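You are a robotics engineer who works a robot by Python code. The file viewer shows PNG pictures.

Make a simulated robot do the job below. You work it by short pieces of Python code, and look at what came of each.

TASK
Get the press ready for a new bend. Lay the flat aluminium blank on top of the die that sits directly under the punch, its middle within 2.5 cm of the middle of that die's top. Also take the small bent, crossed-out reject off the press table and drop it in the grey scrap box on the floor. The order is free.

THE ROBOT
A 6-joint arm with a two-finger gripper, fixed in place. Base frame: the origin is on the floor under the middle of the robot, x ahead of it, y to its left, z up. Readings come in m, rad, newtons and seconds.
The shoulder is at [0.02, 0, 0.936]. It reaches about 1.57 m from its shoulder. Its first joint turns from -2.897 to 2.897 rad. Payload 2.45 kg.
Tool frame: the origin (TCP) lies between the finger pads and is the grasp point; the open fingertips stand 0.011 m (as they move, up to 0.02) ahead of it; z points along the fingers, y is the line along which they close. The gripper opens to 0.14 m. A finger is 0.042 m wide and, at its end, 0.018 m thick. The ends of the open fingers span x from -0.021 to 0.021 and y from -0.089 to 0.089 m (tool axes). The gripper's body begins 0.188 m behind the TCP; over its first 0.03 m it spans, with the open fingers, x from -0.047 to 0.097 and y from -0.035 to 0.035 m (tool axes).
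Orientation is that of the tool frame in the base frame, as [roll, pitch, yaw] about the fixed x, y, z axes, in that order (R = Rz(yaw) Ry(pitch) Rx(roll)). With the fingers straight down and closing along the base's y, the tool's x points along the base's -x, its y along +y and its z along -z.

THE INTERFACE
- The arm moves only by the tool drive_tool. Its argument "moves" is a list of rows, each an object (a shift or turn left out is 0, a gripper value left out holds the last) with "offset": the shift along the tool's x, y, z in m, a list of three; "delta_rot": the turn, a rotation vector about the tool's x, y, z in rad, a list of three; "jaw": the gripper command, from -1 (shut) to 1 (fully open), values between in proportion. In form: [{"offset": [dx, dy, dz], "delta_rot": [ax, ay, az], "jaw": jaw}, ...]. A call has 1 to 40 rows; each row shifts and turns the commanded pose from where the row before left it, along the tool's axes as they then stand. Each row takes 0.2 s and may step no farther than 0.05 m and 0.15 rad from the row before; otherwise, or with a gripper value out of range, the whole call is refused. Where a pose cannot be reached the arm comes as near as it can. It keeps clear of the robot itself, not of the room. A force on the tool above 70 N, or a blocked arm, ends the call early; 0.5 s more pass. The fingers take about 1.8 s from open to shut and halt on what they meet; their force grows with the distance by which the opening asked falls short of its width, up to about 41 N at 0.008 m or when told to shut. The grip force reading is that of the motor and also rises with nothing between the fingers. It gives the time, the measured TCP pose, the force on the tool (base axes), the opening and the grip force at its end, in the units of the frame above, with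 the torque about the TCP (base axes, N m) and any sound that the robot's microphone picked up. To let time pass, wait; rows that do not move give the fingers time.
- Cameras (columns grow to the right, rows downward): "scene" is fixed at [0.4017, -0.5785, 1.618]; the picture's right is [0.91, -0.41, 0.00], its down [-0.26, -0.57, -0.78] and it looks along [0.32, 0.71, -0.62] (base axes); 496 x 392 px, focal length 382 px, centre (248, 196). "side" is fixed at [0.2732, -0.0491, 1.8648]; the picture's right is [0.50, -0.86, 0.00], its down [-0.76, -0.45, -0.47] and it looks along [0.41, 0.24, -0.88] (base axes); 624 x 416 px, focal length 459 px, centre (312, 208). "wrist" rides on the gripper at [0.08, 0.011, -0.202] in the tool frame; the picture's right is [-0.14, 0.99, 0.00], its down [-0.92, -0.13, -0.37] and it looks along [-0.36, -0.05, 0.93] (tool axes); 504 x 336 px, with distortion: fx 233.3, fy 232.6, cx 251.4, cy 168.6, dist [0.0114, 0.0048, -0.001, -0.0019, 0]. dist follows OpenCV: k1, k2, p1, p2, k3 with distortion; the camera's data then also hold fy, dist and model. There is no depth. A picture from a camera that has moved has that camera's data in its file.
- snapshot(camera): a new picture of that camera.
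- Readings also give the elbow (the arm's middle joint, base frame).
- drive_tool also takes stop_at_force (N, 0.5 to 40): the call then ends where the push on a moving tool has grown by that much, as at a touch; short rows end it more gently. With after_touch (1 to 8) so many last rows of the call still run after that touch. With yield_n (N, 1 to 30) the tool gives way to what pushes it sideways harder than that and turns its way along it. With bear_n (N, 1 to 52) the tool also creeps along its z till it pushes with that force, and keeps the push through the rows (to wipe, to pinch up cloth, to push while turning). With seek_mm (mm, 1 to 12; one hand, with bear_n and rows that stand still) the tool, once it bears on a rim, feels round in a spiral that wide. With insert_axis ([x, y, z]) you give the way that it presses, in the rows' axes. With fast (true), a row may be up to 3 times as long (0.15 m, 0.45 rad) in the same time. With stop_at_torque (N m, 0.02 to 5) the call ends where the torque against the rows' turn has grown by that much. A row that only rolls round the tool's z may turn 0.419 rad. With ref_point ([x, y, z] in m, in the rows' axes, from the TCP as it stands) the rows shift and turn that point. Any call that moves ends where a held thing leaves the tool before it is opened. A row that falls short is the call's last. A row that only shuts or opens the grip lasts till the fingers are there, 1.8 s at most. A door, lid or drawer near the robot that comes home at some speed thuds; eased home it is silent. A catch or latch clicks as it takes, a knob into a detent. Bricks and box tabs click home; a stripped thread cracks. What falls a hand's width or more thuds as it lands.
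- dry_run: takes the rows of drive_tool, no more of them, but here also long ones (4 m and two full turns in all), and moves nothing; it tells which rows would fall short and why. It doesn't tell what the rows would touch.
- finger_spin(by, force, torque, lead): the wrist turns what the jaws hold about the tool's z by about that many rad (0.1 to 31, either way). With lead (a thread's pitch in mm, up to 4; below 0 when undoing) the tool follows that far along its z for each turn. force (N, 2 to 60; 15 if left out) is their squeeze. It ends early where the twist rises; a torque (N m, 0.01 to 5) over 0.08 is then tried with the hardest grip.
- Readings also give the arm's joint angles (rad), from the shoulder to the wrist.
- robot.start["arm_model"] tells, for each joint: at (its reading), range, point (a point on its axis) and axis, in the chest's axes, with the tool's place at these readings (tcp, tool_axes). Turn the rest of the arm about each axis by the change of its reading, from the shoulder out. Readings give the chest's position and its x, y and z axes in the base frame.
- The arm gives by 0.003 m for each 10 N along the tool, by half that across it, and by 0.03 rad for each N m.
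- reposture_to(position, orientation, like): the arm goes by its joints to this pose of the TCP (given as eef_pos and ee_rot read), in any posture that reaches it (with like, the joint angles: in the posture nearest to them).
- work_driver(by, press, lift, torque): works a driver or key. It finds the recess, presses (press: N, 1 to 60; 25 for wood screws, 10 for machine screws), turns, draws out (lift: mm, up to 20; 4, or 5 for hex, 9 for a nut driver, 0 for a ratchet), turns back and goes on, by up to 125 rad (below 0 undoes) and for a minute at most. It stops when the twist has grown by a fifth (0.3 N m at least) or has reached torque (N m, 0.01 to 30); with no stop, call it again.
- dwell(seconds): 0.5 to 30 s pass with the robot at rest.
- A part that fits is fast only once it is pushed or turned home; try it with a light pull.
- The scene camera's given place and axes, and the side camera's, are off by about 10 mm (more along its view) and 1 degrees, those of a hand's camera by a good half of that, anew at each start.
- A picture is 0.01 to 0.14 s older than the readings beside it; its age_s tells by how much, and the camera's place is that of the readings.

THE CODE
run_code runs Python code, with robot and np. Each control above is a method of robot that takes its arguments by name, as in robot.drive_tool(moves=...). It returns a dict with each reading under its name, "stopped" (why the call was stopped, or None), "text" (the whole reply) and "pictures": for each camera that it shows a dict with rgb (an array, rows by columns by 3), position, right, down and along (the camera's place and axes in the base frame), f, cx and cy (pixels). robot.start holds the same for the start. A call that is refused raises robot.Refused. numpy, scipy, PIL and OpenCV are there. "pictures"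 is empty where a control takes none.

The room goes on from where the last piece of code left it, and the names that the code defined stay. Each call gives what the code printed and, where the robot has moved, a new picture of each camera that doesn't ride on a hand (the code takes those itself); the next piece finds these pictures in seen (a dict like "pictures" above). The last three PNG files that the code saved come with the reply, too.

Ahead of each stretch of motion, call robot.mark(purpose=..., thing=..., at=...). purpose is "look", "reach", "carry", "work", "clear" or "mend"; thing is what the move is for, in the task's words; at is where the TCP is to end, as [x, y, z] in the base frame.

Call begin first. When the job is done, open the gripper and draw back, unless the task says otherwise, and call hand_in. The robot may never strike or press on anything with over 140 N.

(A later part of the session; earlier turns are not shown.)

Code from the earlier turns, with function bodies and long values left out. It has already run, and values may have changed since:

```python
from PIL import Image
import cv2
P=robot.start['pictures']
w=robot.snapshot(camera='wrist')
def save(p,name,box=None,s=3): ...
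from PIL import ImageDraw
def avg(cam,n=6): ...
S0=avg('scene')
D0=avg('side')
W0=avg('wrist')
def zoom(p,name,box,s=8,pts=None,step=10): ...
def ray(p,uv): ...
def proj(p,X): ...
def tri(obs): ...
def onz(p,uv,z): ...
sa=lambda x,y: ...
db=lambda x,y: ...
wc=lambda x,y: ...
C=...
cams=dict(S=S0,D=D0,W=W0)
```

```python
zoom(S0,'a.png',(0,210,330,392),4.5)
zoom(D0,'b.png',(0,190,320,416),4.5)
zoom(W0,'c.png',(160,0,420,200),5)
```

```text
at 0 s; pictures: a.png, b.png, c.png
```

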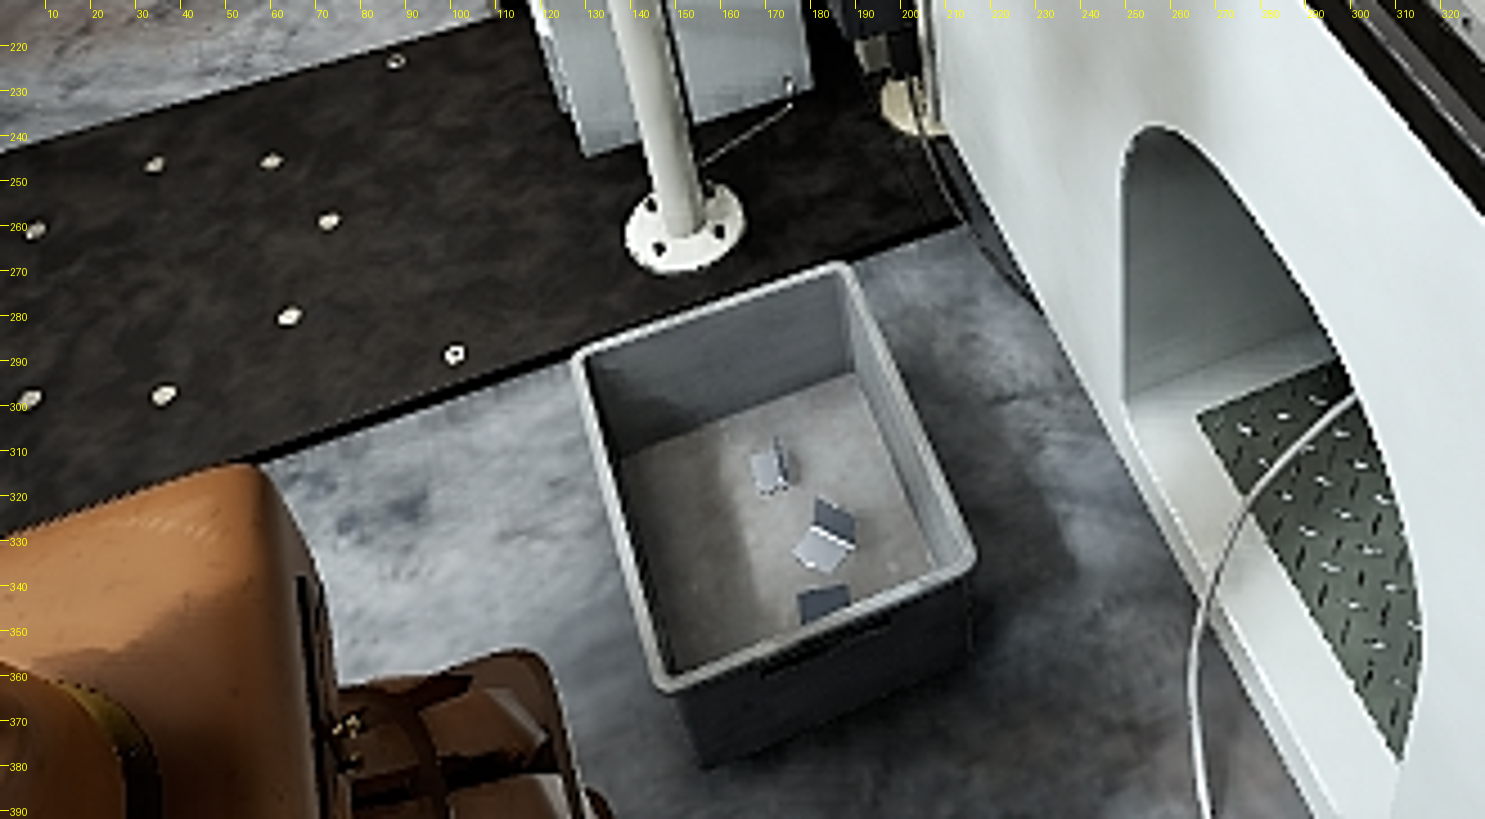

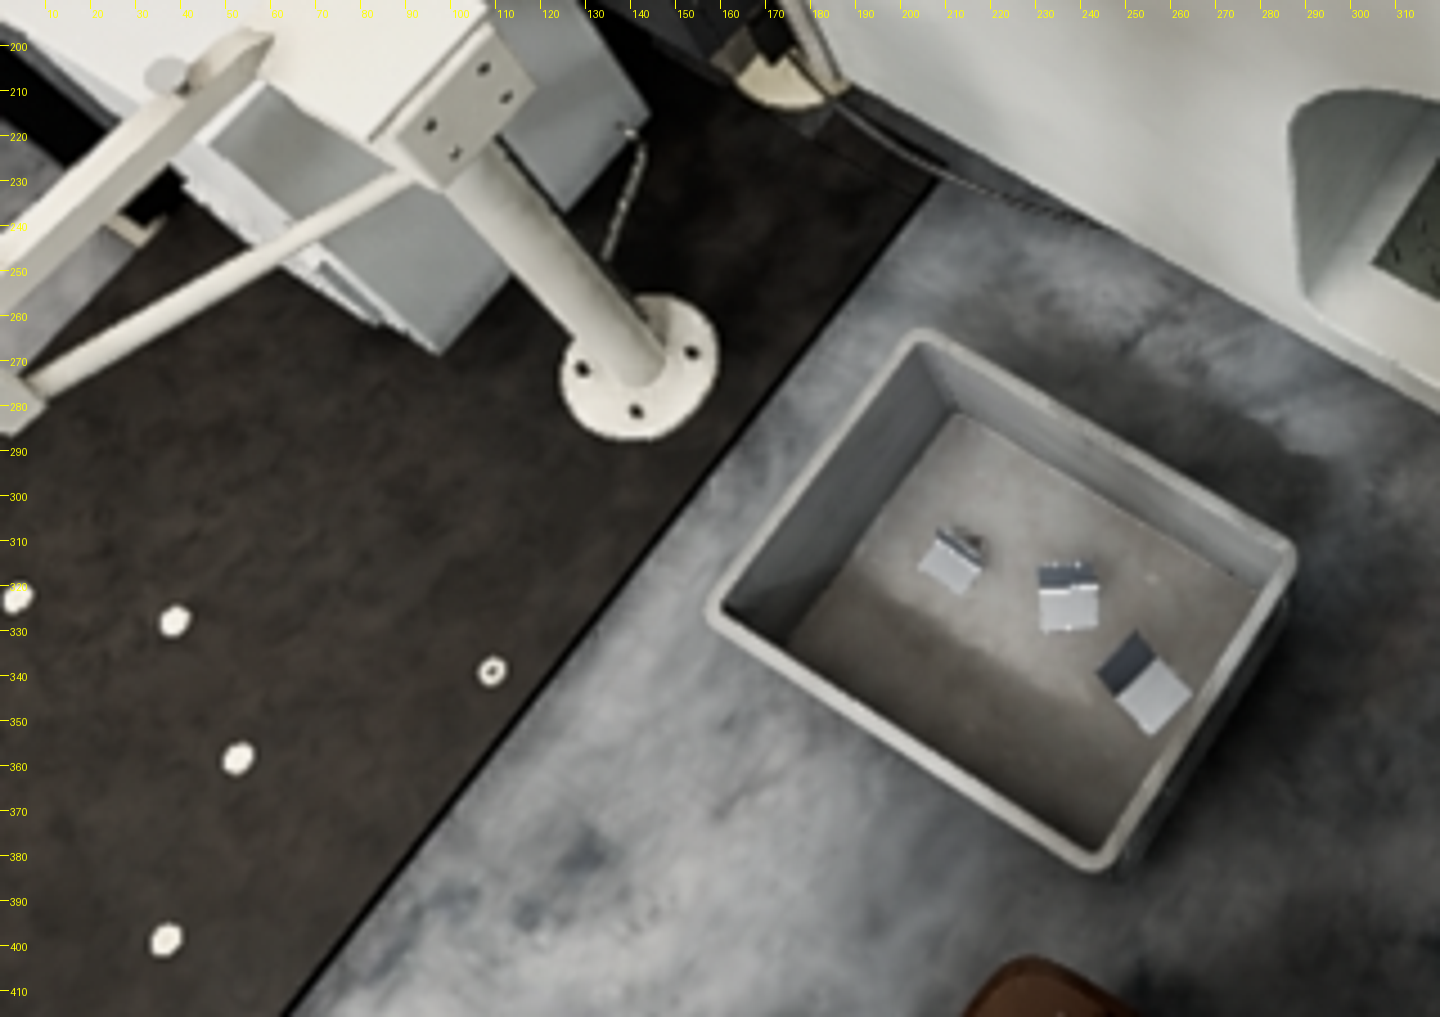

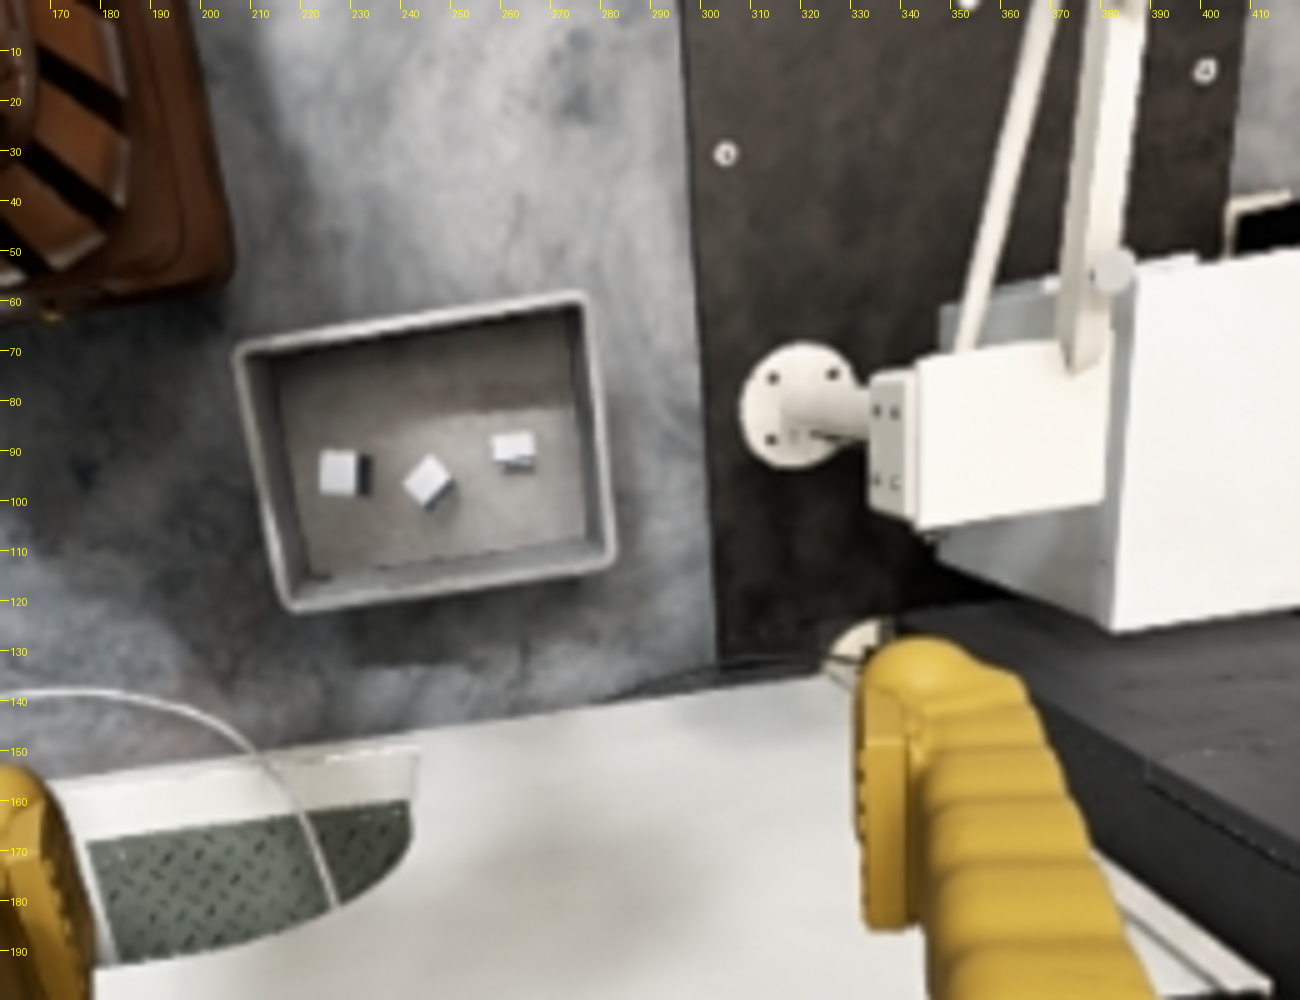

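```python
s2=lambda x,y:(180+x/10,50+y/10); d2=lambda x,y:(90+x/7,y/7); w2=lambda x,y:(240+x/7,190+y/7)
s3=lambda x,y:(x/4.5,210+y/4.5); d3=lambda x,y:(x/4.5,190+y/4.5); w3=lambda x,y:(160+x/5,y/5)
C.update({
'r_nl':dict(S=s2(539,571),D=d2(968,577),W=w2(319,353)),
'r_nr':dict(S=s2(638,669),D=d2(1158,667),W=w2(127,376)),
'r_bl':dict(S=s2(668,540),D=d2(1043,485),W=w2(334,452)),
'r_br':dict(S=s2(768,636),D=d2(1240,574),W=w2(136,472)),
'r_tl':dict(S=s2(720,411),D=d2(1061,355),W=w2(349,573)),
'r_tr':dict(S=s2(824,503),D=d2(1258,440),W=w2(147,596)),
'r_x':dict(S=s2(643,601),D=d2(1098,577),W=w2(229,411)),
't_1':dict(S=s2(242,152),D=d2(153,97),W=w2(1364,320)),
't_2':dict(S=s2(288,146),D=d2(192,68),W=w2(1351,360)),
't_3':dict(S=s2(421,124),W=w2(1334,478)),
't_h':dict(S=s2(136,214),D=d2(109,223),W=w2(1292,196)),
'rail':dict(S=s2(98,317),D=d2(82,324),W=w2(1281,94)),
'f_1':dict(S=s3(455,354),D=d3(492,671),W=w3(726,153)),
'f_2':dict(S=s3(395,61),W=w3(1205,70)),
'f_3':dict(S=s3(329,221),D=d3(175,621)),
'f_4':dict(S=s3(289,317),D=d3(238,758)),
'f_5':dict(S=s3(164,395),D=d3(166,940)),
'f_6':dict(S=s3(271,161),D=d3(17,598)),
'h_1':dict(S=s3(659,248),D=d3(636,411),W=w3(773,378)),
'h_2':dict(S=s3(720,232),D=d3(692,353),W=w3(771,440)),
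'h_3':dict(S=s3(651,205),D=d3(583,369),W=w3(833,374)),
'b_1':dict(S=s3(580,358),D=d3(714,611),W=w3(582,297)),
'b_2':dict(S=s3(842,267),D=d3(921,335),W=w3(610,562)),
'b_3':dict(S=s3(969,560),D=d3(1291,554),W=w3(290,607)),
'b_4':dict(S=s3(665,686),D=d3(1096,864),W=w3(239,351)),
'g':dict(S=s3(1196,416),D=d3(1372,264),W=w3(409,800)),
})
from scipy.optimize import least_squares
from scipy.spatial.transform import Rotation as Rot
def adj(p,x):
    # x: shift (3) & rotvec (3) in the camera's axes
    A=np.c_[p['right'],p['down'],p['along']]
    u,_,vt=np.linalg.svd(A);A=u@vt
    q=dict(p);q['position']=np.array(p['position'])+A@x[:3]
    B=A@Rot.from_rotvec(x[3:6]).as_matrix()
    q['right'],q['down'],q['along']=B.T
    return q
kind=lambda c:{'S':0,'D':1,'W':2}[c[0]]
def BA(C,cams,extra=None,verbose=True):
    names=list(C)
    X0=np.array([tri([(cams[c],np.array(uv)) for c,uv in C[k].items()])[0] for k in names])
    idx={k:i for i,k in enumerate(names)}
    ob={c:([idx[k] for k in names if c in C[k]],np.array([C[k][c] for k in names if c in C[k]])) for c in cams}
    def res(x):
        cx=x[:18].reshape(3,6);X=x[18:].reshape(-1,3);r=[]
        for c,(ii,uv) in ob.items():
            if len(ii): r.append(((proj(adj(cams[c],cx[kind(c)]),X[ii])-uv)/0.4).ravel())
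        for j in range(3):
            s=np.array([.007,.007,.012,.011,.011,.011])*(0.55 if j==2 else 1)
            r.append(cx[j]/s)
        g=lambda k:X[idx[k]]
        def same(ks,ax,s,off=None):
            v=np.array([g(k)[ax] for k in ks if k in idx]);
            r.append((v-v.mean())/s)
        same(['bl_nl','bl_fl','bl_fr','bl_nr','r_nl','r_nr','r_x'],2,0.0007)
        same(['bl_nl','t_1','t_2','t_3','d1_bnl','d1_bnr','d2_bnl','d2_bnr'],2,0.0015)
        same(['f_1','f_2','f_3','f_4','f_5','f_6'],2,0.003)
        same(['b_1','b_2','b_3','b_4'],2,0.002)
        same(['d1_bnl','d1_tnl'],0,0.001);same(['d2_bnr','d2_tnr'],0,0.001);same(['d2_bnr','d2_tnr'],1,0.001)
        r.append([(g('f_1')[2]-0.015)/0.01])
        if extra: r.append(extra(g))
        return np.concatenate(r)
    s=least_squares(res,np.r_[np.zeros(18),X0.ravel()],loss='soft_l1',f_scale=2,x_scale=0.01)
    cov=np.linalg.inv(s.jac.T@s.jac);sd=np.sqrt(np.diag(cov))
    cx=s.x[:18].reshape(3,6);X=dict(zip(names,s.x[18:].reshape(-1,3)));SD=dict(zip(names,sd[18:].reshape(-1,3)))
    print('cost',s.cost,len(s.fun));print(cx)
    if verbose:
      for k in names: print(k,X[k],SD[k],' '.join(c+str(np.round(proj(adj(cams[c],cx[kind(c)]),X[k])[0]-uv,1)) for c,uv in C[k].items()))
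    return cx,X
cx,X=BA(C,cams)
```

```text
cost 21.237823245455637 266
[[ 0.004   0.0015 -0.0056 -0.0116  0.0009  0.0074]
 [-0.0036  0.0016 -0.0064  0.0068  0.0032 -0.0124]
 [ 0.0006 -0.0001  0.0036  0.0003 -0.0052 -0.0006]]
bl_nl [ 0.8715 -0.0687  1.0281] [0.005  0.0047 0.0052] S[ 0.  -0.1] D[-0.  -0.2] W[-0.2 -0.2]
bl_fl [ 0.952  -0.0744  1.0282] [0.0053 0.0049 0.0052] S[0.1 0.1] D[-0.1  0. ]
bl_fr [ 0.9407 -0.2346  1.028 ] [0.0054 0.0054 0.0053] S[-0.1 -0.2] D[0.3 0.2] W[0.2 0.2]
bl_nr [ 0.8614 -0.229   1.0278] [0.0051 0.0052 0.0052] S[-0.2 -0.1] D[0.  0.1] W[-0.   0.4]
d2_bnr [ 0.8838 -0.0064  1.029 ] [0.005  0.0045 0.0053] S[-0.2  0.1] D[ 0.2 -0. ]
d2_bnl [0.8826 0.0928 1.0298] [0.005  0.0044 0.0054] S[-0.   0.3] D[-0.1 -0.1]
d2_tnr [ 0.8835 -0.007   1.117 ] [0.0049 0.0045 0.0052] S[ 0.2 -0.1] D[-0.2  0.1]
d2_tfr [ 0.9306 -0.006   1.1181] [0.0051 0.0046 0.0054] S[-0.1  0.1] D[ 0.1 -0.1]
d2_tnl [0.8848 0.0956 1.1154] [0.0049 0.0044 0.0053] S[ 0.1 -0. ] D[-0.  0.]
d1_tnl [0.8824 0.2095 1.1175] [0.0049 0.0042 0.0052] S[ 0.1 -0.1] D[-0.   0.1]
d1_tnr [0.8834 0.109  1.1172] [0.005  0.0043 0.0053] S[ 0.3 -0.3] D[-0.2  0.3]
d1_tfl [0.9256 0.2076 1.1212] [0.0053 0.0044 0.0055] S[ 0.5 -0.4] D[-0.2  0.5]
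d1_bnl [0.8822 0.2096 1.0297] [0.0049 0.0042 0.0053] S[0.1 0.4] D[-0.1 -0.4] W[-0.1 -0.3]
d1_bnr [0.8829 0.1097 1.0296] [0.005  0.0044 0.0054] S[-0.1  0.3] D[ 0.  -0.2]
p_r [0.9066 0.1082 1.1801] [0.0049 0.0044 0.0053] S[-0.  0.] D[ 0. -0.]
p_l [0.9069 0.2103 1.1797] [0.005  0.0043 0.0053] S[-0.1  0.1] D[ 0.  -0.1]
r_nl [0.856  0.5321 1.0281] [0.0053 0.0046 0.0052] S[-0.1  0.1] D[-0.  0.] W[0.  0.2]
r_nr [0.857  0.4531 1.0279] [0.0051 0.0044 0.0052] S[-0.3  0.2] D[-0.  -0.2] W[-0.1  0.2]
r_bl [0.9051 0.534  1.0292] [0.0055 0.0047 0.0054] S[-0.1 -0. ] D[ 0.2 -0.1] W[ 0.  -0.2]
r_br [0.9043 0.4508 1.0307] [0.0053 0.0044 0.0054] S[0.  0.2] D[-0.2 -0. ] W[-0.1  0.2]
r_tl [0.9242 0.5322 1.0743] [0.0055 0.0047 0.0054] S[-0.1 -0.3] D[ 0.3 -0.1] W[ 0.1 -0.3]
r_tr [0.9246 0.4519 1.0751] [0.0053 0.0044 0.0054] S[ 0.1 -0.3] D[0.2 0. ] W[ 0.1 -0.2]
r_x [0.8791 0.4934 1.0285] [0.0053 0.0045 0.0052] S[0.3 0.4] D[-0.1  0.1] W[ 0.2 -0.1]
t_1 [0.8943 0.9436 1.0286] [0.0066 0.0071 0.0054] S[-0.   0.1] D[-0.2 -0.3] W[-0.3 -0. ]
t_2 [0.914  0.9415 1.0287] [0.0067 0.0071 0.0054] S[-0.   0.1] D[-0.2 -0.1] W[-0.2  0.1]
t_3 [0.9748 0.9432 1.0286] [0.0071 0.0073 0.0055] S[-0.1 -0.1] W[-0.  0.]
t_h [0.8369 0.9148 1.0221] [0.0064 0.007  0.0056] S[-0.1 -0.1] D[0.2 0.3] W[0.2 0.2]
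rail [0.8246 0.9435 0.9701] [0.0065 0.0073 0.0058] S[-0.1 -0.2] D[0.3 0.2] W[ 0.2 -0.1]
f_1 [0.216  0.8343 0.0205] [0.0082 0.0069 0.0088] S[-0.1  0. ] D[0.  0.1] W[0.1 0.2]
f_2 [0.213  1.3665 0.0211] [0.0092 0.0099 0.0095] S[0.2 0.1] W[ 0.  -0.1]
f_3 [0.1048 1.1047 0.0206] [0.0088 0.0087 0.0095] S[ 0.1 -0.1] D[-0.   0.1]
f_4 [0.0488 0.97   0.0204] [0.0088 0.008  0.0095] S[ 0.  -0.1] D[0.  0.1]
f_5 [-0.0863  0.9132  0.0204] [0.0091 0.0079 0.0095] S[-0.  -0.1] D[0. 0.]
f_6 [0.0474 1.2402 0.0211] [0.0092 0.0096 0.0095] S[0.2 0.1] D[-0.1  0. ]
h_1 [0.4621 0.8736 0.0414] [0.0081 0.0076 0.0105] S[ 0.  -0.1] D[0.1 0.1] W[ 0.1 -0.1]
h_2 [0.5334 0.868  0.04  ] [0.0081 0.0076 0.0105] S[-0.1  0.1] D[ 0.1 -0.1] W[0. 0.]
h_3 [0.4683 0.9443 0.0412] [0.0082 0.008  0.0106] S[0.  0.1] D[-0.1 -0. ] W[-0.1  0.1]
b_1 [0.3493 0.6402 0.1723] [0.0074 0.006  0.0084] S[-0.1  0.1] D[-0.   0.1] W[0.2 0.3]
b_2 [0.6304 0.6427 0.1718] [0.0075 0.006  0.0085] S[0.  0.1] D[-0.  -0.3] W[-0.2 -0.3]
b_3 [0.6321 0.2614 0.172 ] [0.0072 0.0052 0.0084] S[0. 0.] D[-0. -0.] W[-0. -0.]
b_4 [0.3492 0.2605 0.1716] [0.0072 0.0052 0.0084] S[-0.1 -0.1] D[0.1 0.1] W[0.  0.1]
g [0.9155 0.3558 0.1037] [0.008  0.006  0.0101] S[0.1 0.1] D[-0.2 -0.2] W[-0.2 -0.1]
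at 0 s; pictures: none, as the robot has not moved
```

```python
zoom(S0,'a.png',(190,0,496,200),5)
zoom(D0,'b.png',(260,0,624,170),4)
zoom(D0,'c.png',(440,150,624,330),7)
Sa=adj(S0,cx[0]);Da=adj(D0,cx[1]);Wa=adj(W0,cx[2])
for n,a,b in [('punch top l',sa(163,80),db(168,97)),('punch top r',sa(302,168),db(470,224)),('bg2 top l',sa(673,632),db(888,518)),('bg2 top r',sa(760,701),db(1027,579)),('bg2 bot r',sa(750,745),db(1003,625)),('black l',sa(372,500),db(276,362)),('black r',sa(472,578),db(470,420)),('red',sa(330,541),db(288,424))]:
    print(n,*tri([(Sa,np.array(a)),(Da,np.array(b))]))
```

```text
punch top l [0.8933 0.2091 1.2786] [array([-0.7,  0.7]), array([ 0.7, -1.2])]
punch top r [0.8939 0.108  1.2783] [array([-1.,  1.]), array([ 1. , -1.5])]
bg2 top l [ 0.9917 -0.0357  1.132 ] [array([-0.,  0.]), array([ 0., -0.])]
bg2 top r [ 0.9906 -0.0859  1.132 ] [array([ 0.1, -0.1]), array([-0.1,  0.1])]
bg2 bot r [ 0.9893 -0.087   1.1116] [array([-0.6,  0.4]), array([ 0.5, -0.6])]
black l [1.0223 0.2009 1.0555] [array([-1.2,  1. ]), array([ 1. , -1.7])]
black r [1.0269 0.122  1.0579] [array([-0.1,  0.1]), array([ 0.1, -0.1])]
red [0.9907 0.1825 1.0543] [array([ 0.1, -0.1]), array([-0.1,  0.1])]
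at 0 s; pictures: a.png, b.png, c.png
```

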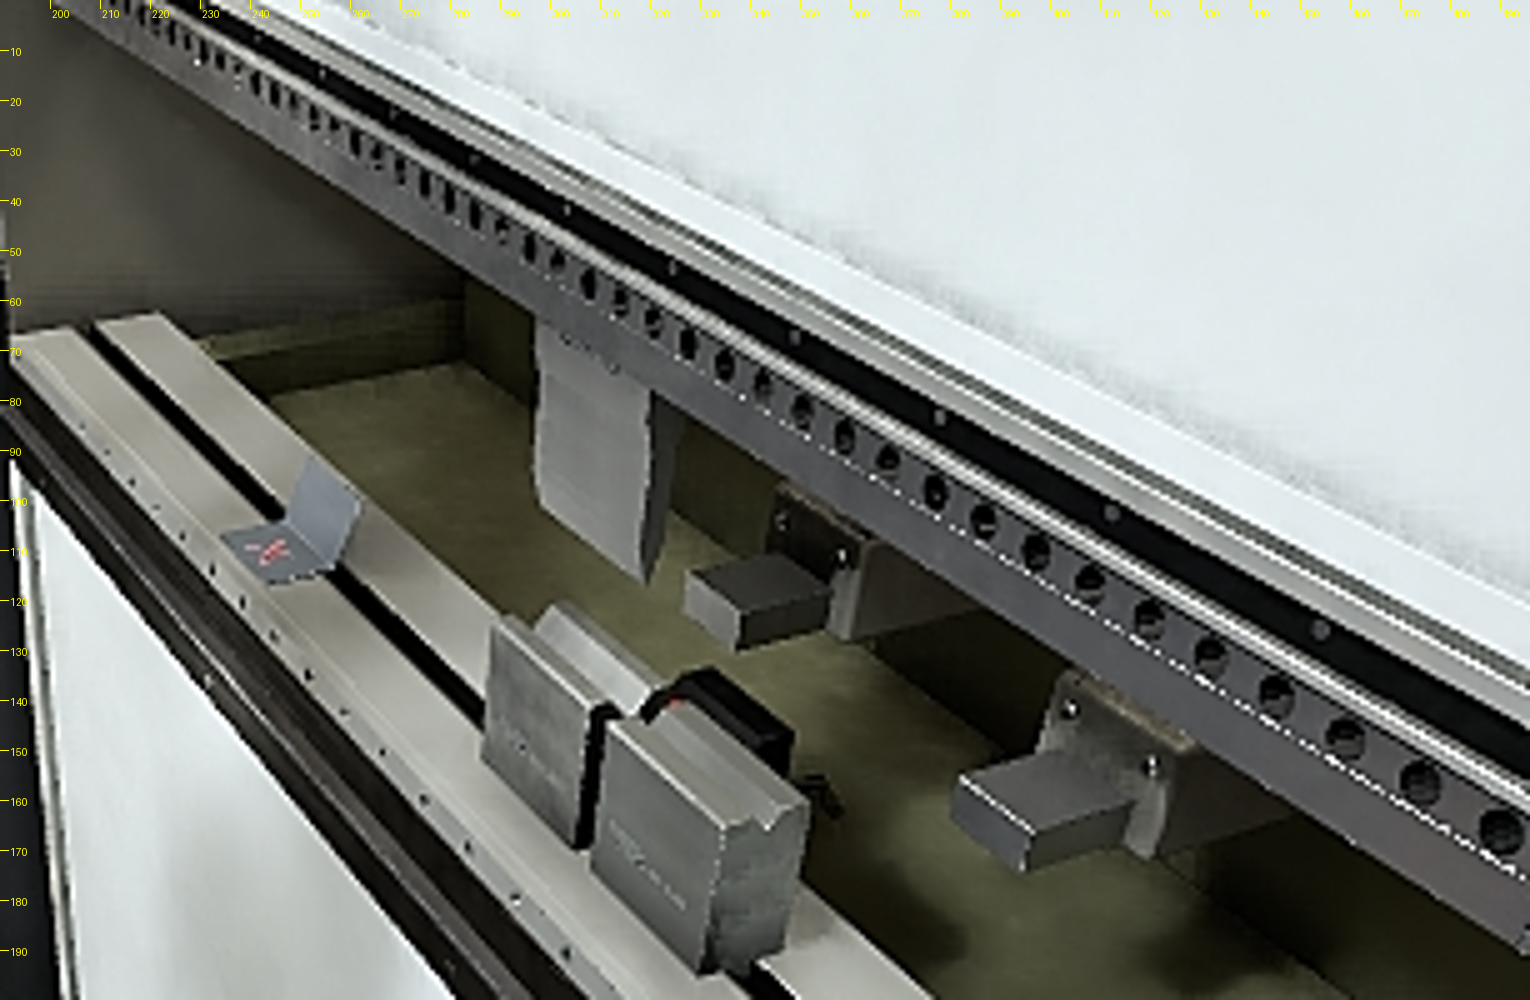

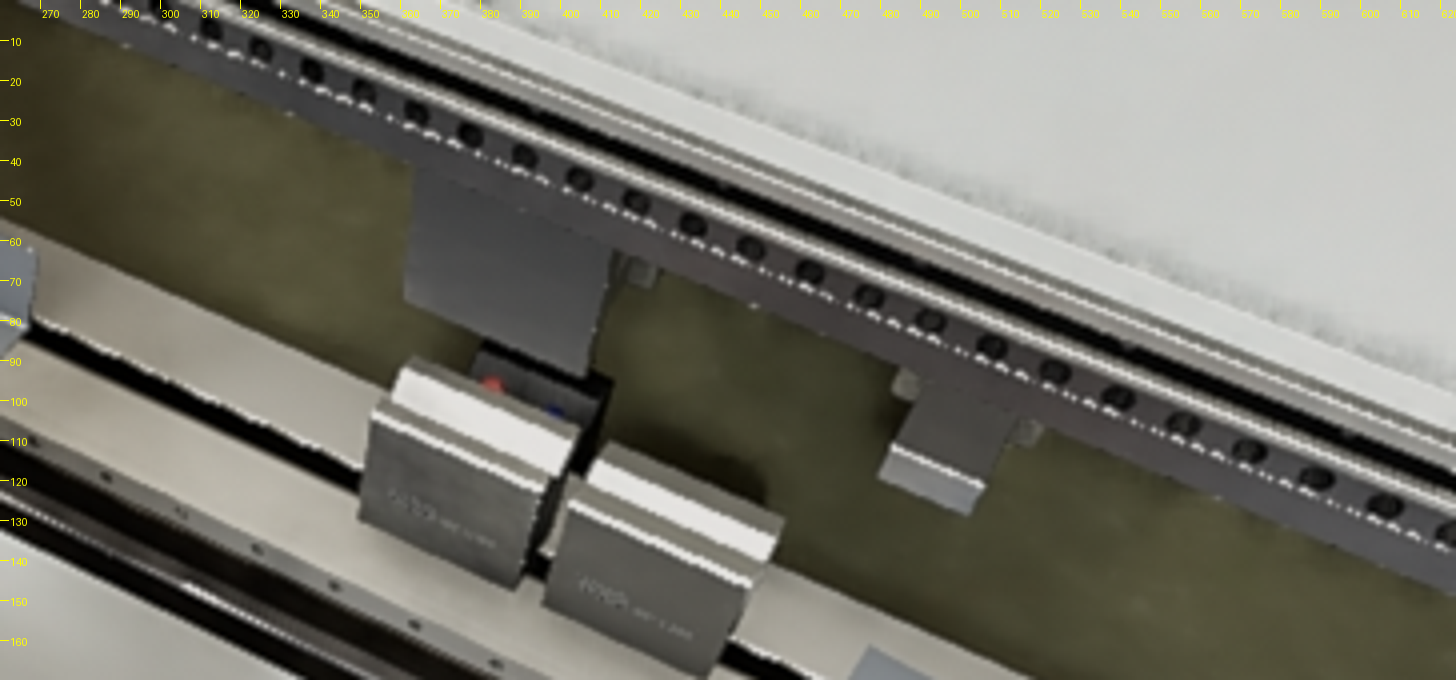

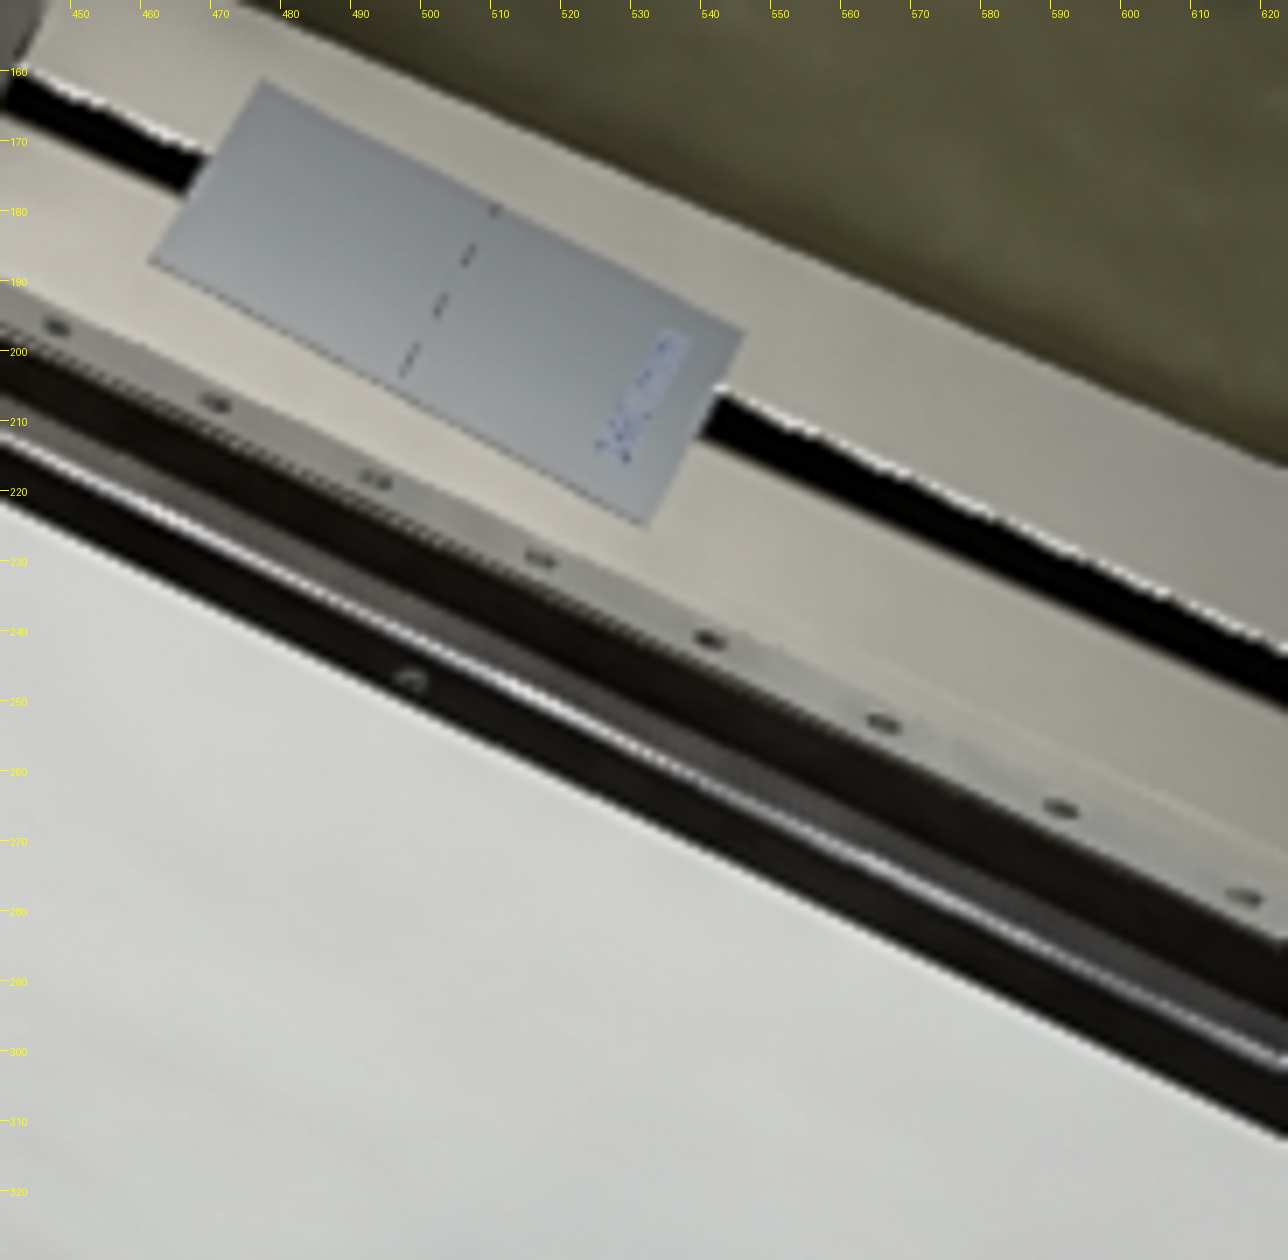

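```python
def line_xz(obs):
    A=[];b=[]
    for p,uv in obs:
        o,d=ray(p,uv);n=np.array([-d[2],d[0]]);n/=np.linalg.norm(n);A.append(n);b.append(n@o[[0,2]])
    return np.linalg.lstsq(np.array(A),np.array(b),rcond=None)[0]
s4=lambda x,y:(190+x/5,y/5);d4=lambda x,y:(260+x/4,y/4)
print('clamp bottom',line_xz([(Sa,s4(1000,617)),(Da,d4(900,367))]))
print('holes',line_xz([(Sa,s4(984,521)),(Da,d4(931,321))]))
print('bolts',line_xz([(Sa,s4(1112,512)),(Da,d4(918,262))]))
print('white bottom',line_xz([(Sa,s4(1200,497)),(Da,d4(1000,257))]))
print('white 2',line_xz([(Sa,s4(1200,432)),(Da,d4(1000,212))]))
# strips: rectify onto plane z=1.027
def rect(p,xr,yr,z,res=0.0005):
    xs=np.arange(xr[1],xr[0],-res);ys=np.arange(yr[1],yr[0],-res)
    G=np.stack(np.meshgrid(xs,ys,indexing='ij'),-1);G=np.concatenate([G,np.full(G.shape[:2]+(1,),z)],-1)
    uv=(proj(p,G.reshape(-1,3))-0.5).reshape(G.shape[:2]+(2,)).astype(np.float32)
    im=cv2.remap(p['rgb'],uv[...,0],uv[...,1],cv2.INTER_CUBIC)
    im=Image.fromarray(im);d=ImageDraw.Draw(im)
    for x in np.arange(np.ceil(xr[0]*50)/50,xr[1],0.02):
        v=(xr[1]-x)/res;d.line([(0,v),(10,v)],fill=(255,0,0));d.text((12,v-5),'%.2f'%x,fill=(255,0,0))
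    for y in np.arange(np.ceil(yr[0]*25)/25,yr[1],0.04):
        u=(yr[1]-y)/res;d.line([(u,0),(u,10)],fill=(255,0,0));d.text((u-10,12),'%.2f'%y,fill=(255,0,0))
    return np.array(im)
Image.fromarray(np.vstack([rect(p,(0.8,1.0),(-0.3,0.6),1.027,0.0006) for p in (Sa,Da,Wa)])).save('a.png')
```

```text
clamp bottom [0.869  1.2988]
holes [0.8684 1.3272]
bolts [0.8633 1.3556]
white bottom [0.8579 1.376 ]
white 2 [0.8608 1.3917]
at 0 s; pictures: a.png
```

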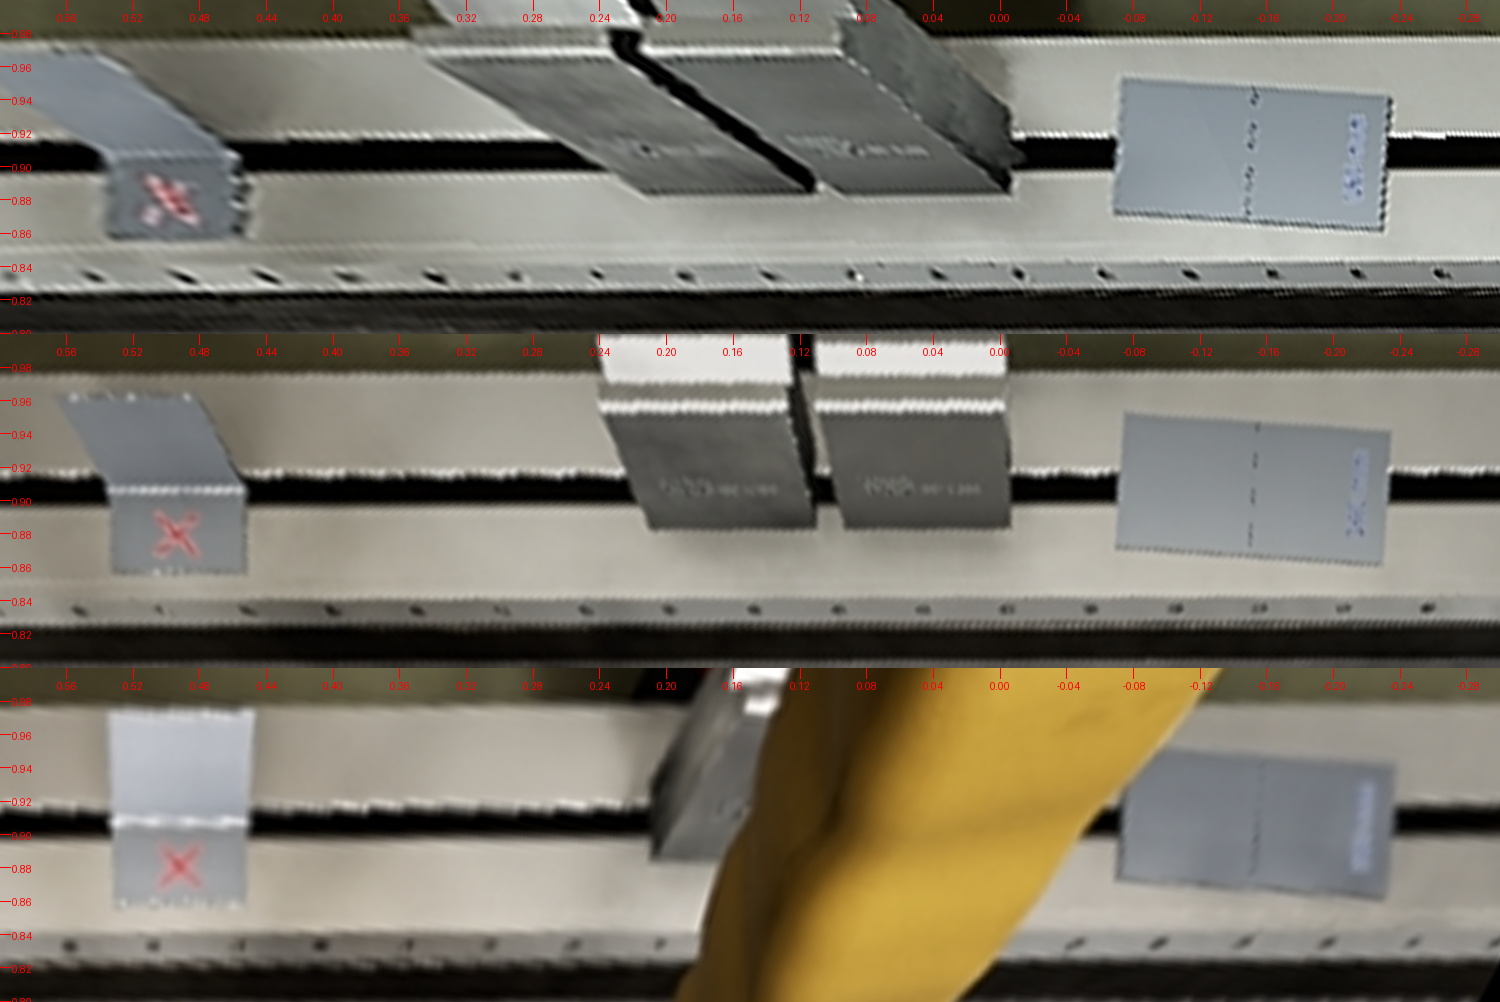

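```python
AM=robot.start['arm_model'];CH=np.array(robot.start['chest position'])
JI=[0,1,3,4,5,6]
q0=np.array(AM['at'])[JI];PT=np.array(AM['point'])[JI];AX=np.array(AM['axis'])[JI];AX/=np.linalg.norm(AX,axis=1)[:,None]
LIM=np.array(AM['range'])[JI]
def fk(q,full=False):
    R=np.eye(3);t=np.zeros(3);pts=[];axs=[]
    for i in range(6):
        pts.append(R@PT[i]+t+CH);axs.append(R@AX[i])
        Ri=Rot.from_rotvec(AX[i]*(q[i]-q0[i])).as_matrix()
        t=t+R@(PT[i]-Ri@PT[i]);R=R@Ri
    p=R@np.array(AM['tcp'])+t+CH;Rt=R@np.array(AM['tool_axes']).T
    return (p,Rt,np.array(pts),np.array(axs)) if full else (p,Rt)
def ik(p,R,q):
    q=np.array(q,float)
    for it in range(200):
        pp,RR,pts,axs=fk(q,True)
        e=np.r_[p-pp,Rot.from_matrix(R@RR.T).as_rotvec()]
        if np.linalg.norm(e)<1e-6:break
        J=np.vstack([np.cross(axs,pp-pts).T,axs.T])
        dq=np.linalg.solve(J.T@J+1e-6*np.eye(6),J.T@e)
        q+=dq*min(1,0.2/np.abs(dq).max())
    return q,np.linalg.norm(e)
def ori(az,dip,roll=0):
    # tool z at azimuth az, dip below the horizontal (deg); roll about tool z; roll 0: camera below/behind
    R0=np.array([[-1,0,0],[0,1,0],[0,0,-1.]])
    return Rot.from_euler('z',az,degrees=True).as_matrix()@Rot.from_euler('y',-(90-dip),degrees=True).as_matrix()@R0@Rot.from_euler('z',roll,degrees=True).as_matrix()
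def sols(p,R):
    q,e=ik(np.array(p),R,[-np.arctan2(p[1],p[0]),0.5,1.6,0.3,0.6,0])
    w=lambda a:(a+np.pi)%(2*np.pi)-np.pi
    q2=q.copy();q2[3]+=np.pi;q2[4]*=-1;q2[5]+=np.pi
    return w(q).round(2),w(q2).round(2),round(e,4)
for n,p,R in [('rej50',(0.9,0.49,1.05),ori(0,50)),('rej60',(0.9,0.49,1.05),ori(0,60)),('box',(0.49,0.45,0.15),ori(0,90)),('box',(0.49,0.45,0.2),ori(0,90)),
 ('drag55',(0.906,-0.15,1.05),ori(-4,55)),('drag55 +36',(0.87,-0.15,1.05),ori(36,55)),('drag55 -44',(0.87,-0.15,1.05),ori(-44,55)),
 ('pinch0 +90',(0.81,-0.15,1.03),ori(0,0,90)),('pinch+20',(0.81,-0.2,1.03),ori(20,0,90)),('pinch-20',(0.81,-0.1,1.03),ori(-20,0,90)),('pinch-45',(0.81,-0.1,1.03),ori(-45,0,90)),('pinch+45',(0.81,-0.2,1.03),ori(45,0,90)),
 ('place0',(0.84,0.16,1.12),ori(0,0,90)),('place+25',(0.84,0.16,1.12),ori(25,0,90)),('place-25',(0.84,0.16,1.12),ori(-25,0,90))]:
    print(n,*sols(p,R))
zoom(D0,'a.png',(0,0,140,140),8)
zoom(W0,'b.png',(100,100,420,260),4.5)
```

```text
rej50 [-0.63  0.44  1.69 -0.8   0.55  1.22] [-0.63  0.44  1.69  2.34 -0.55 -1.92] 0.0
rej60 [-0.6   0.47  1.58 -0.45  0.7   0.89] [-0.6   0.47  1.58  2.69 -0.7  -2.25] 0.0
box [-0.76  1.38  1.93  3.14  0.17 -2.38] [-0.76  1.38  1.93 -0.   -0.17  0.76] 0.0
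box [-0.76  1.31  1.99  0.   -0.16  0.76] [-0.76  1.31  1.99 -3.14  0.16 -2.38] 0.0
drag55 [ 0.19  0.29  1.91  0.21  0.34 -0.3 ] [ 0.19  0.29  1.91 -2.93 -0.34  2.84] 0.0
drag55 +36 [ 0.35  0.32  1.85  0.77  0.75 -1.5 ] [ 0.35  0.32  1.85 -2.37 -0.75  1.64] 0.0
drag55 -44 [ 0.03  0.29  1.91 -0.75  0.6   1.29] [ 0.03  0.29  1.91  2.39 -0.6  -1.85] 0.0
pinch0 +90 [ 0.31  0.42  2.51  2.82  1.37 -1.5 ] [ 0.31  0.42  2.51 -0.32 -1.37  1.64] 0.0
pinch+20 [ 0.56  0.48  2.35  2.2   1.38 -1.32] [ 0.56  0.48  2.35 -0.94 -1.38  1.82] 0.0
pinch-20 [-0.02  0.42  2.51 -2.77  1.37 -1.65] [-0.02  0.42  2.51  0.37 -1.37  1.49] 0.0
pinch-45 [-0.22  0.47  2.35 -2.12  1.4  -1.84] [-0.22  0.47  2.35  1.03 -1.4   1.3 ] 0.0
pinch+45 [ 0.65  0.57  2.11  1.69  1.51 -1.11] [ 0.65  0.57  2.11 -1.45 -1.51  2.03] 0.0
place0 [-0.31  0.29  2.41 -2.8   1.15 -1.71] [-0.31  0.29  2.41  0.34 -1.15  1.43] 0.0
place+25 [-0.05  0.29  2.4   2.71  1.16 -1.39] [-0.05  0.29  2.4  -0.43 -1.16  1.75] 0.0
place-25 [-0.51  0.36  2.26 -2.13  1.28 -2.  ] [-0.51  0.36  2.26  1.01 -1.28  1.14] 0.0
at 0 s; pictures: a.png, b.png
```

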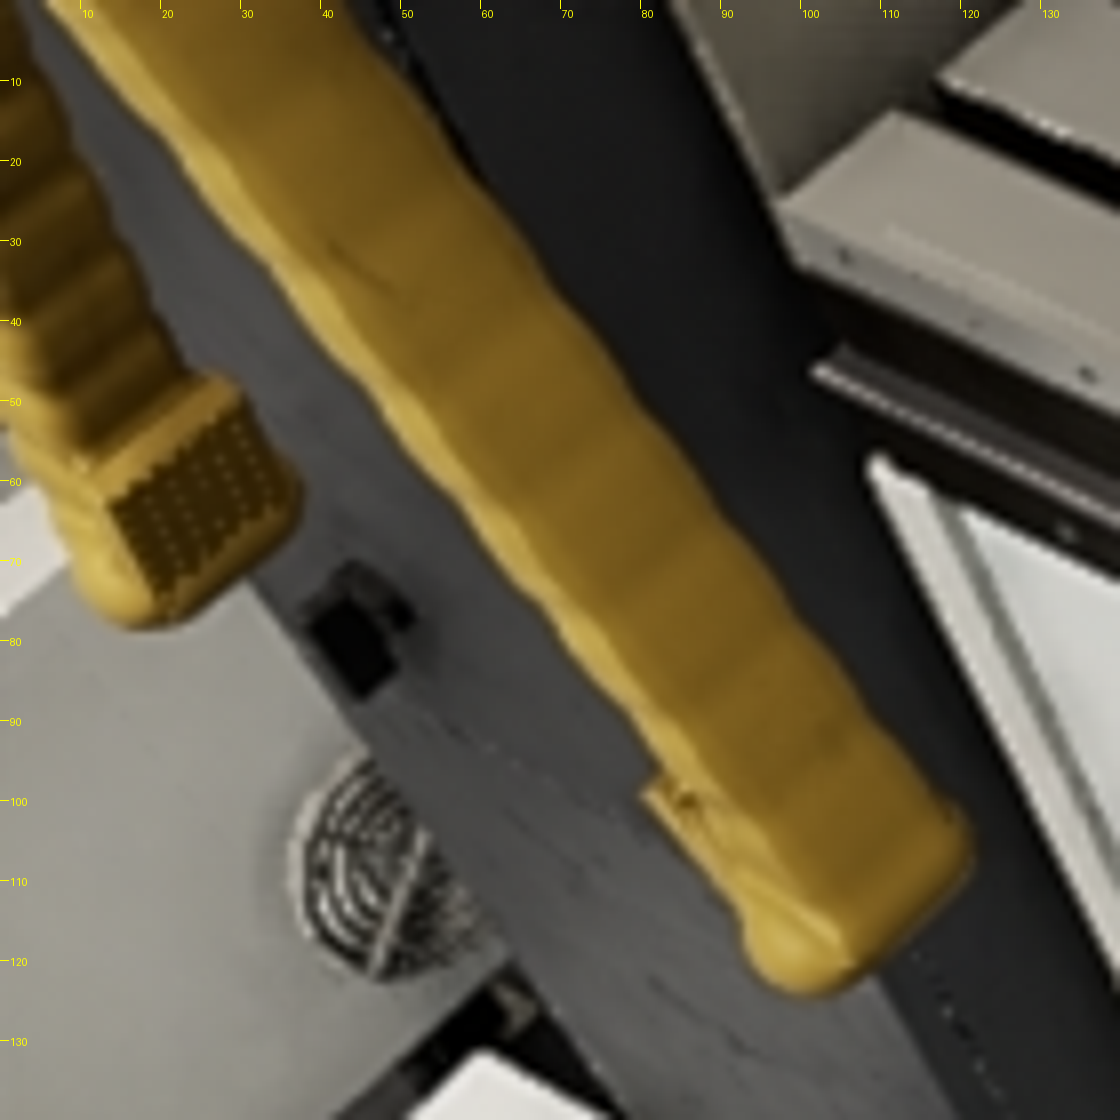

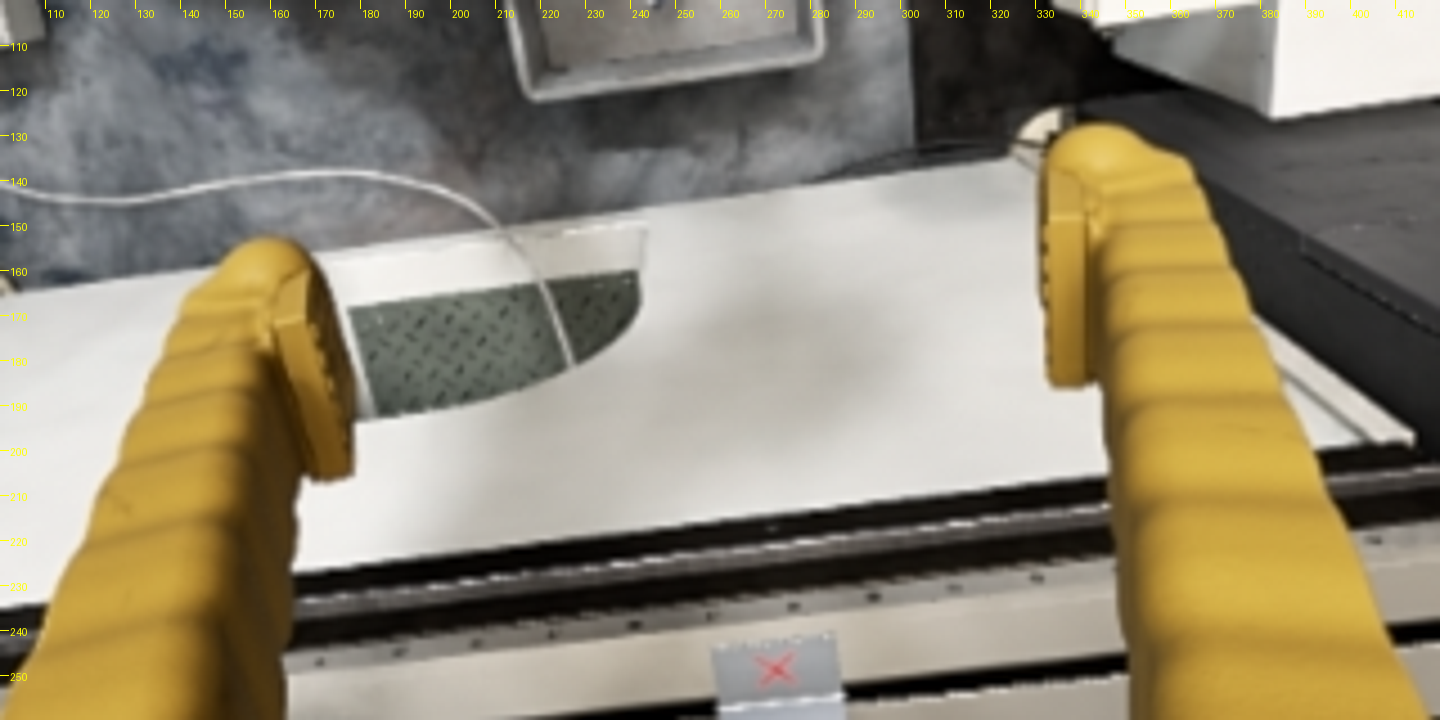

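```python
from scipy.spatial.transform import Slerp
from scipy.special import comb
last=robot.start
def pose(r=None):
    r=r or last
    return np.array(r['eef_pos'],float),Rot.from_euler('xyz',r['ee_rot']).as_matrix()
def qnow(): return np.array(last['joint angles'])[JI]
def bez(P):
    P=np.array(P,float);n=len(P)-1
    return lambda t:sum(comb(n,i)*t**i*(1-t)**(n-i)*P[i] for i in range(n+1))
def slerp(Ra,Rb,a=0,b=1):
    s=Slerp([0,1],Rot.from_matrix([Ra,Rb]))
    return lambda t:s(float(np.clip((t-a)/(b-a),0,1))).as_matrix()
jw=lambda w:float(np.clip(w/0.07-1,-1,1))
def sample(f,dl=0.045,da=0.13,ease=3):
    T=np.linspace(0,1,301);Ps=[f(t) for t in T]
    c=np.r_[0,np.cumsum([max(np.linalg.norm(b[0]-a[0])/dl,Rot.from_matrix(a[1].T@b[1]).magnitude()/da,1e-9) for a,b in zip(Ps,Ps[1:])])]
    n=1
    while True:
        v=np.array([min(1,(i+1)/(ease+1),(n-i)/(ease+1)) for i in range(n)])
        if v.sum()>=c[-1]:break
        n+=1
    ts=np.interp(np.r_[0,np.cumsum(v)]/v.sum()*c[-1],c,T)
    return ts,[f(t) for t in ts]
def rows_of(Ps,jaws=None):
    rows=[]
    for i,(a,b) in enumerate(zip(Ps,Ps[1:])):
        r=dict(offset=(a[1].T@(b[0]-a[0])).tolist(),delta_rot=Rot.from_matrix(a[1].T@b[1]).as_rotvec().tolist())
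        if jaws is not None and jaws[i+1] is not None: r['jaw']=jaws[i+1]
        rows.append(r)
    return rows
def check(Ps,q=None,every=2):
    q=qnow() if q is None else q
    for i,(p,R) in enumerate(Ps):
        q,e=ik(p,R,q)
        bad=((q<LIM[:,0])|(q>LIM[:,1])).any() or e>1e-3
        if i%every==0 or i==len(Ps)-1 or bad: print(i,p.round(3),q.round(2),'wrist',fk(q,True)[2][4].round(3),'BAD' if bad else '')
    return q
def drive(rows,**k):
    global last
    last=robot.drive_tool(moves=rows,**k);print(last['text']);return last
p0,R0=pose()
pA=np.array([0.905,-0.152,1.082]);RA=ori(-3.8,51)
bz=bez([p0,(0.70,-0.15,1.27),pA]);sl=slerp(R0,RA,0,0.95)
ts,Ps=sample(lambda t:(bz(t),sl(t)))
rows=rows_of(Ps,[jw(0.14-0.034*min(1,t/0.5)) for t in ts])
check(Ps);print(robot.dry_run(moves=rows)['text'])
```

```text
0 [0.491 0.488 1.37 ] [-0.8   0.12  1.43 -0.    1.6   0.8 ] wrist [0.491 0.488 1.69 ] 
2 [0.501 0.458 1.366] [-0.77  0.09  1.47 -0.01  1.57  0.77] wrist [0.495 0.458 1.686] 
4 [0.525 0.388 1.353] [-0.67  0.03  1.56 -0.04  1.51  0.68] wrist [0.506 0.389 1.673] 
6 [0.555 0.308 1.338] [-0.55 -0.02  1.64 -0.06  1.42  0.57] wrist [0.52  0.31  1.656] 
8 [0.586 0.23  1.32 ] [-0.42 -0.05  1.72 -0.08  1.33  0.45] wrist [0.534 0.233 1.636] 
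10 [0.62  0.154 1.3  ] [-0.29 -0.07  1.77 -0.08  1.22  0.33] wrist [0.55  0.157 1.612] 
12 [0.657 0.08  1.276] [-0.15 -0.06  1.82 -0.06  1.1   0.2 ] wrist [0.567 0.085 1.583] 
14 [0.698 0.01  1.249] [-0.03 -0.04  1.86 -0.03  0.96  0.07] wrist [0.586 0.016 1.548] 
16 [ 0.745 -0.054  1.215] [ 0.08  0.01  1.89  0.01  0.8  -0.05] wrist [ 0.609 -0.046  1.505] 
18 [ 0.798 -0.108  1.174] [ 0.16  0.08  1.91  0.09  0.62 -0.16] wrist [ 0.636 -0.098  1.45 ] 
20 [ 0.858 -0.143  1.124] [ 0.2   0.17  1.94  0.2   0.42 -0.3 ] wrist [ 0.668 -0.131  1.382] 
22 [ 0.897 -0.152  1.089] [ 0.2   0.23  1.93  0.29  0.31 -0.38] wrist [ 0.696 -0.138  1.338] 
23 [ 0.905 -0.152  1.082] [ 0.2   0.25  1.93  0.29  0.3  -0.38] wrist [ 0.704 -0.139  1.331] 
every row is in reach
at 0 s; pictures: scene, side
```

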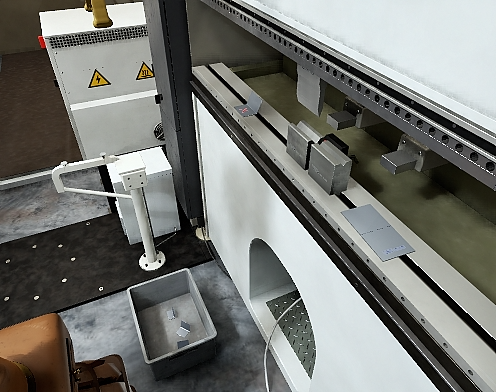

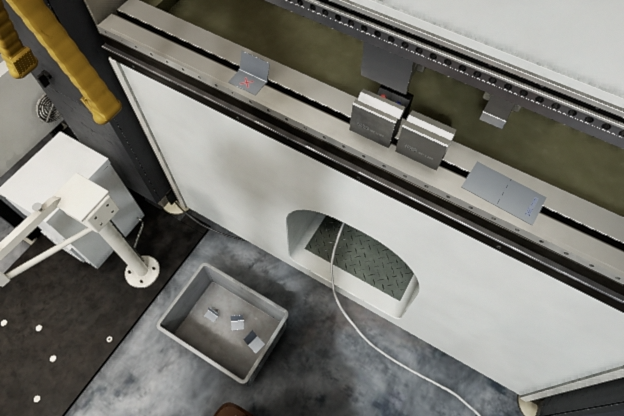

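```python
robot.mark(purpose='reach',thing='flat aluminium blank',at=[0.912,-0.152,1.052])
drive(rows)
S1=avg('scene',3);D1=avg('side',3);W1=avg('wrist',3);pose1=pose()
BL=np.array([X[k] for k in ['bl_nl','bl_fl','bl_fr','bl_nr']])
zoom(W1,'a.png',(0,0,504,336),3,pts=proj(adj(W1,cx[2]),BL),step=20)
zoom(S1,'b.png',(200,80,496,330),5)
```

```text
time_s: 5.1
eef_pos: [0.904, -0.1523, 1.0824]
ee_rot: [3.137, 0.677, 3.07]
ft_force: [0.0, 0.6, 0.0]
ft_torque: [0.02, -0.02, 0.0]
grip_width: 0.1059
gripper_force: 0.1
joint angles: [0.201, 0.246, 0.0, 1.927, 0.283, 0.307, -0.372]
elbow: [0.2356, -0.0413, 1.6027]
joints allow a turn about the tool's z of: [3.316, -2.618]
chest position: [-0.0005, 0.0009, 0.9373]
chest axes: [[1.0, -0.0002, -0.0001], [0.0002, 1.0, 0.0], [0.0001, 0.0, 1.0]]
at 5 s; pictures: scene, side, a.png, b.png
```

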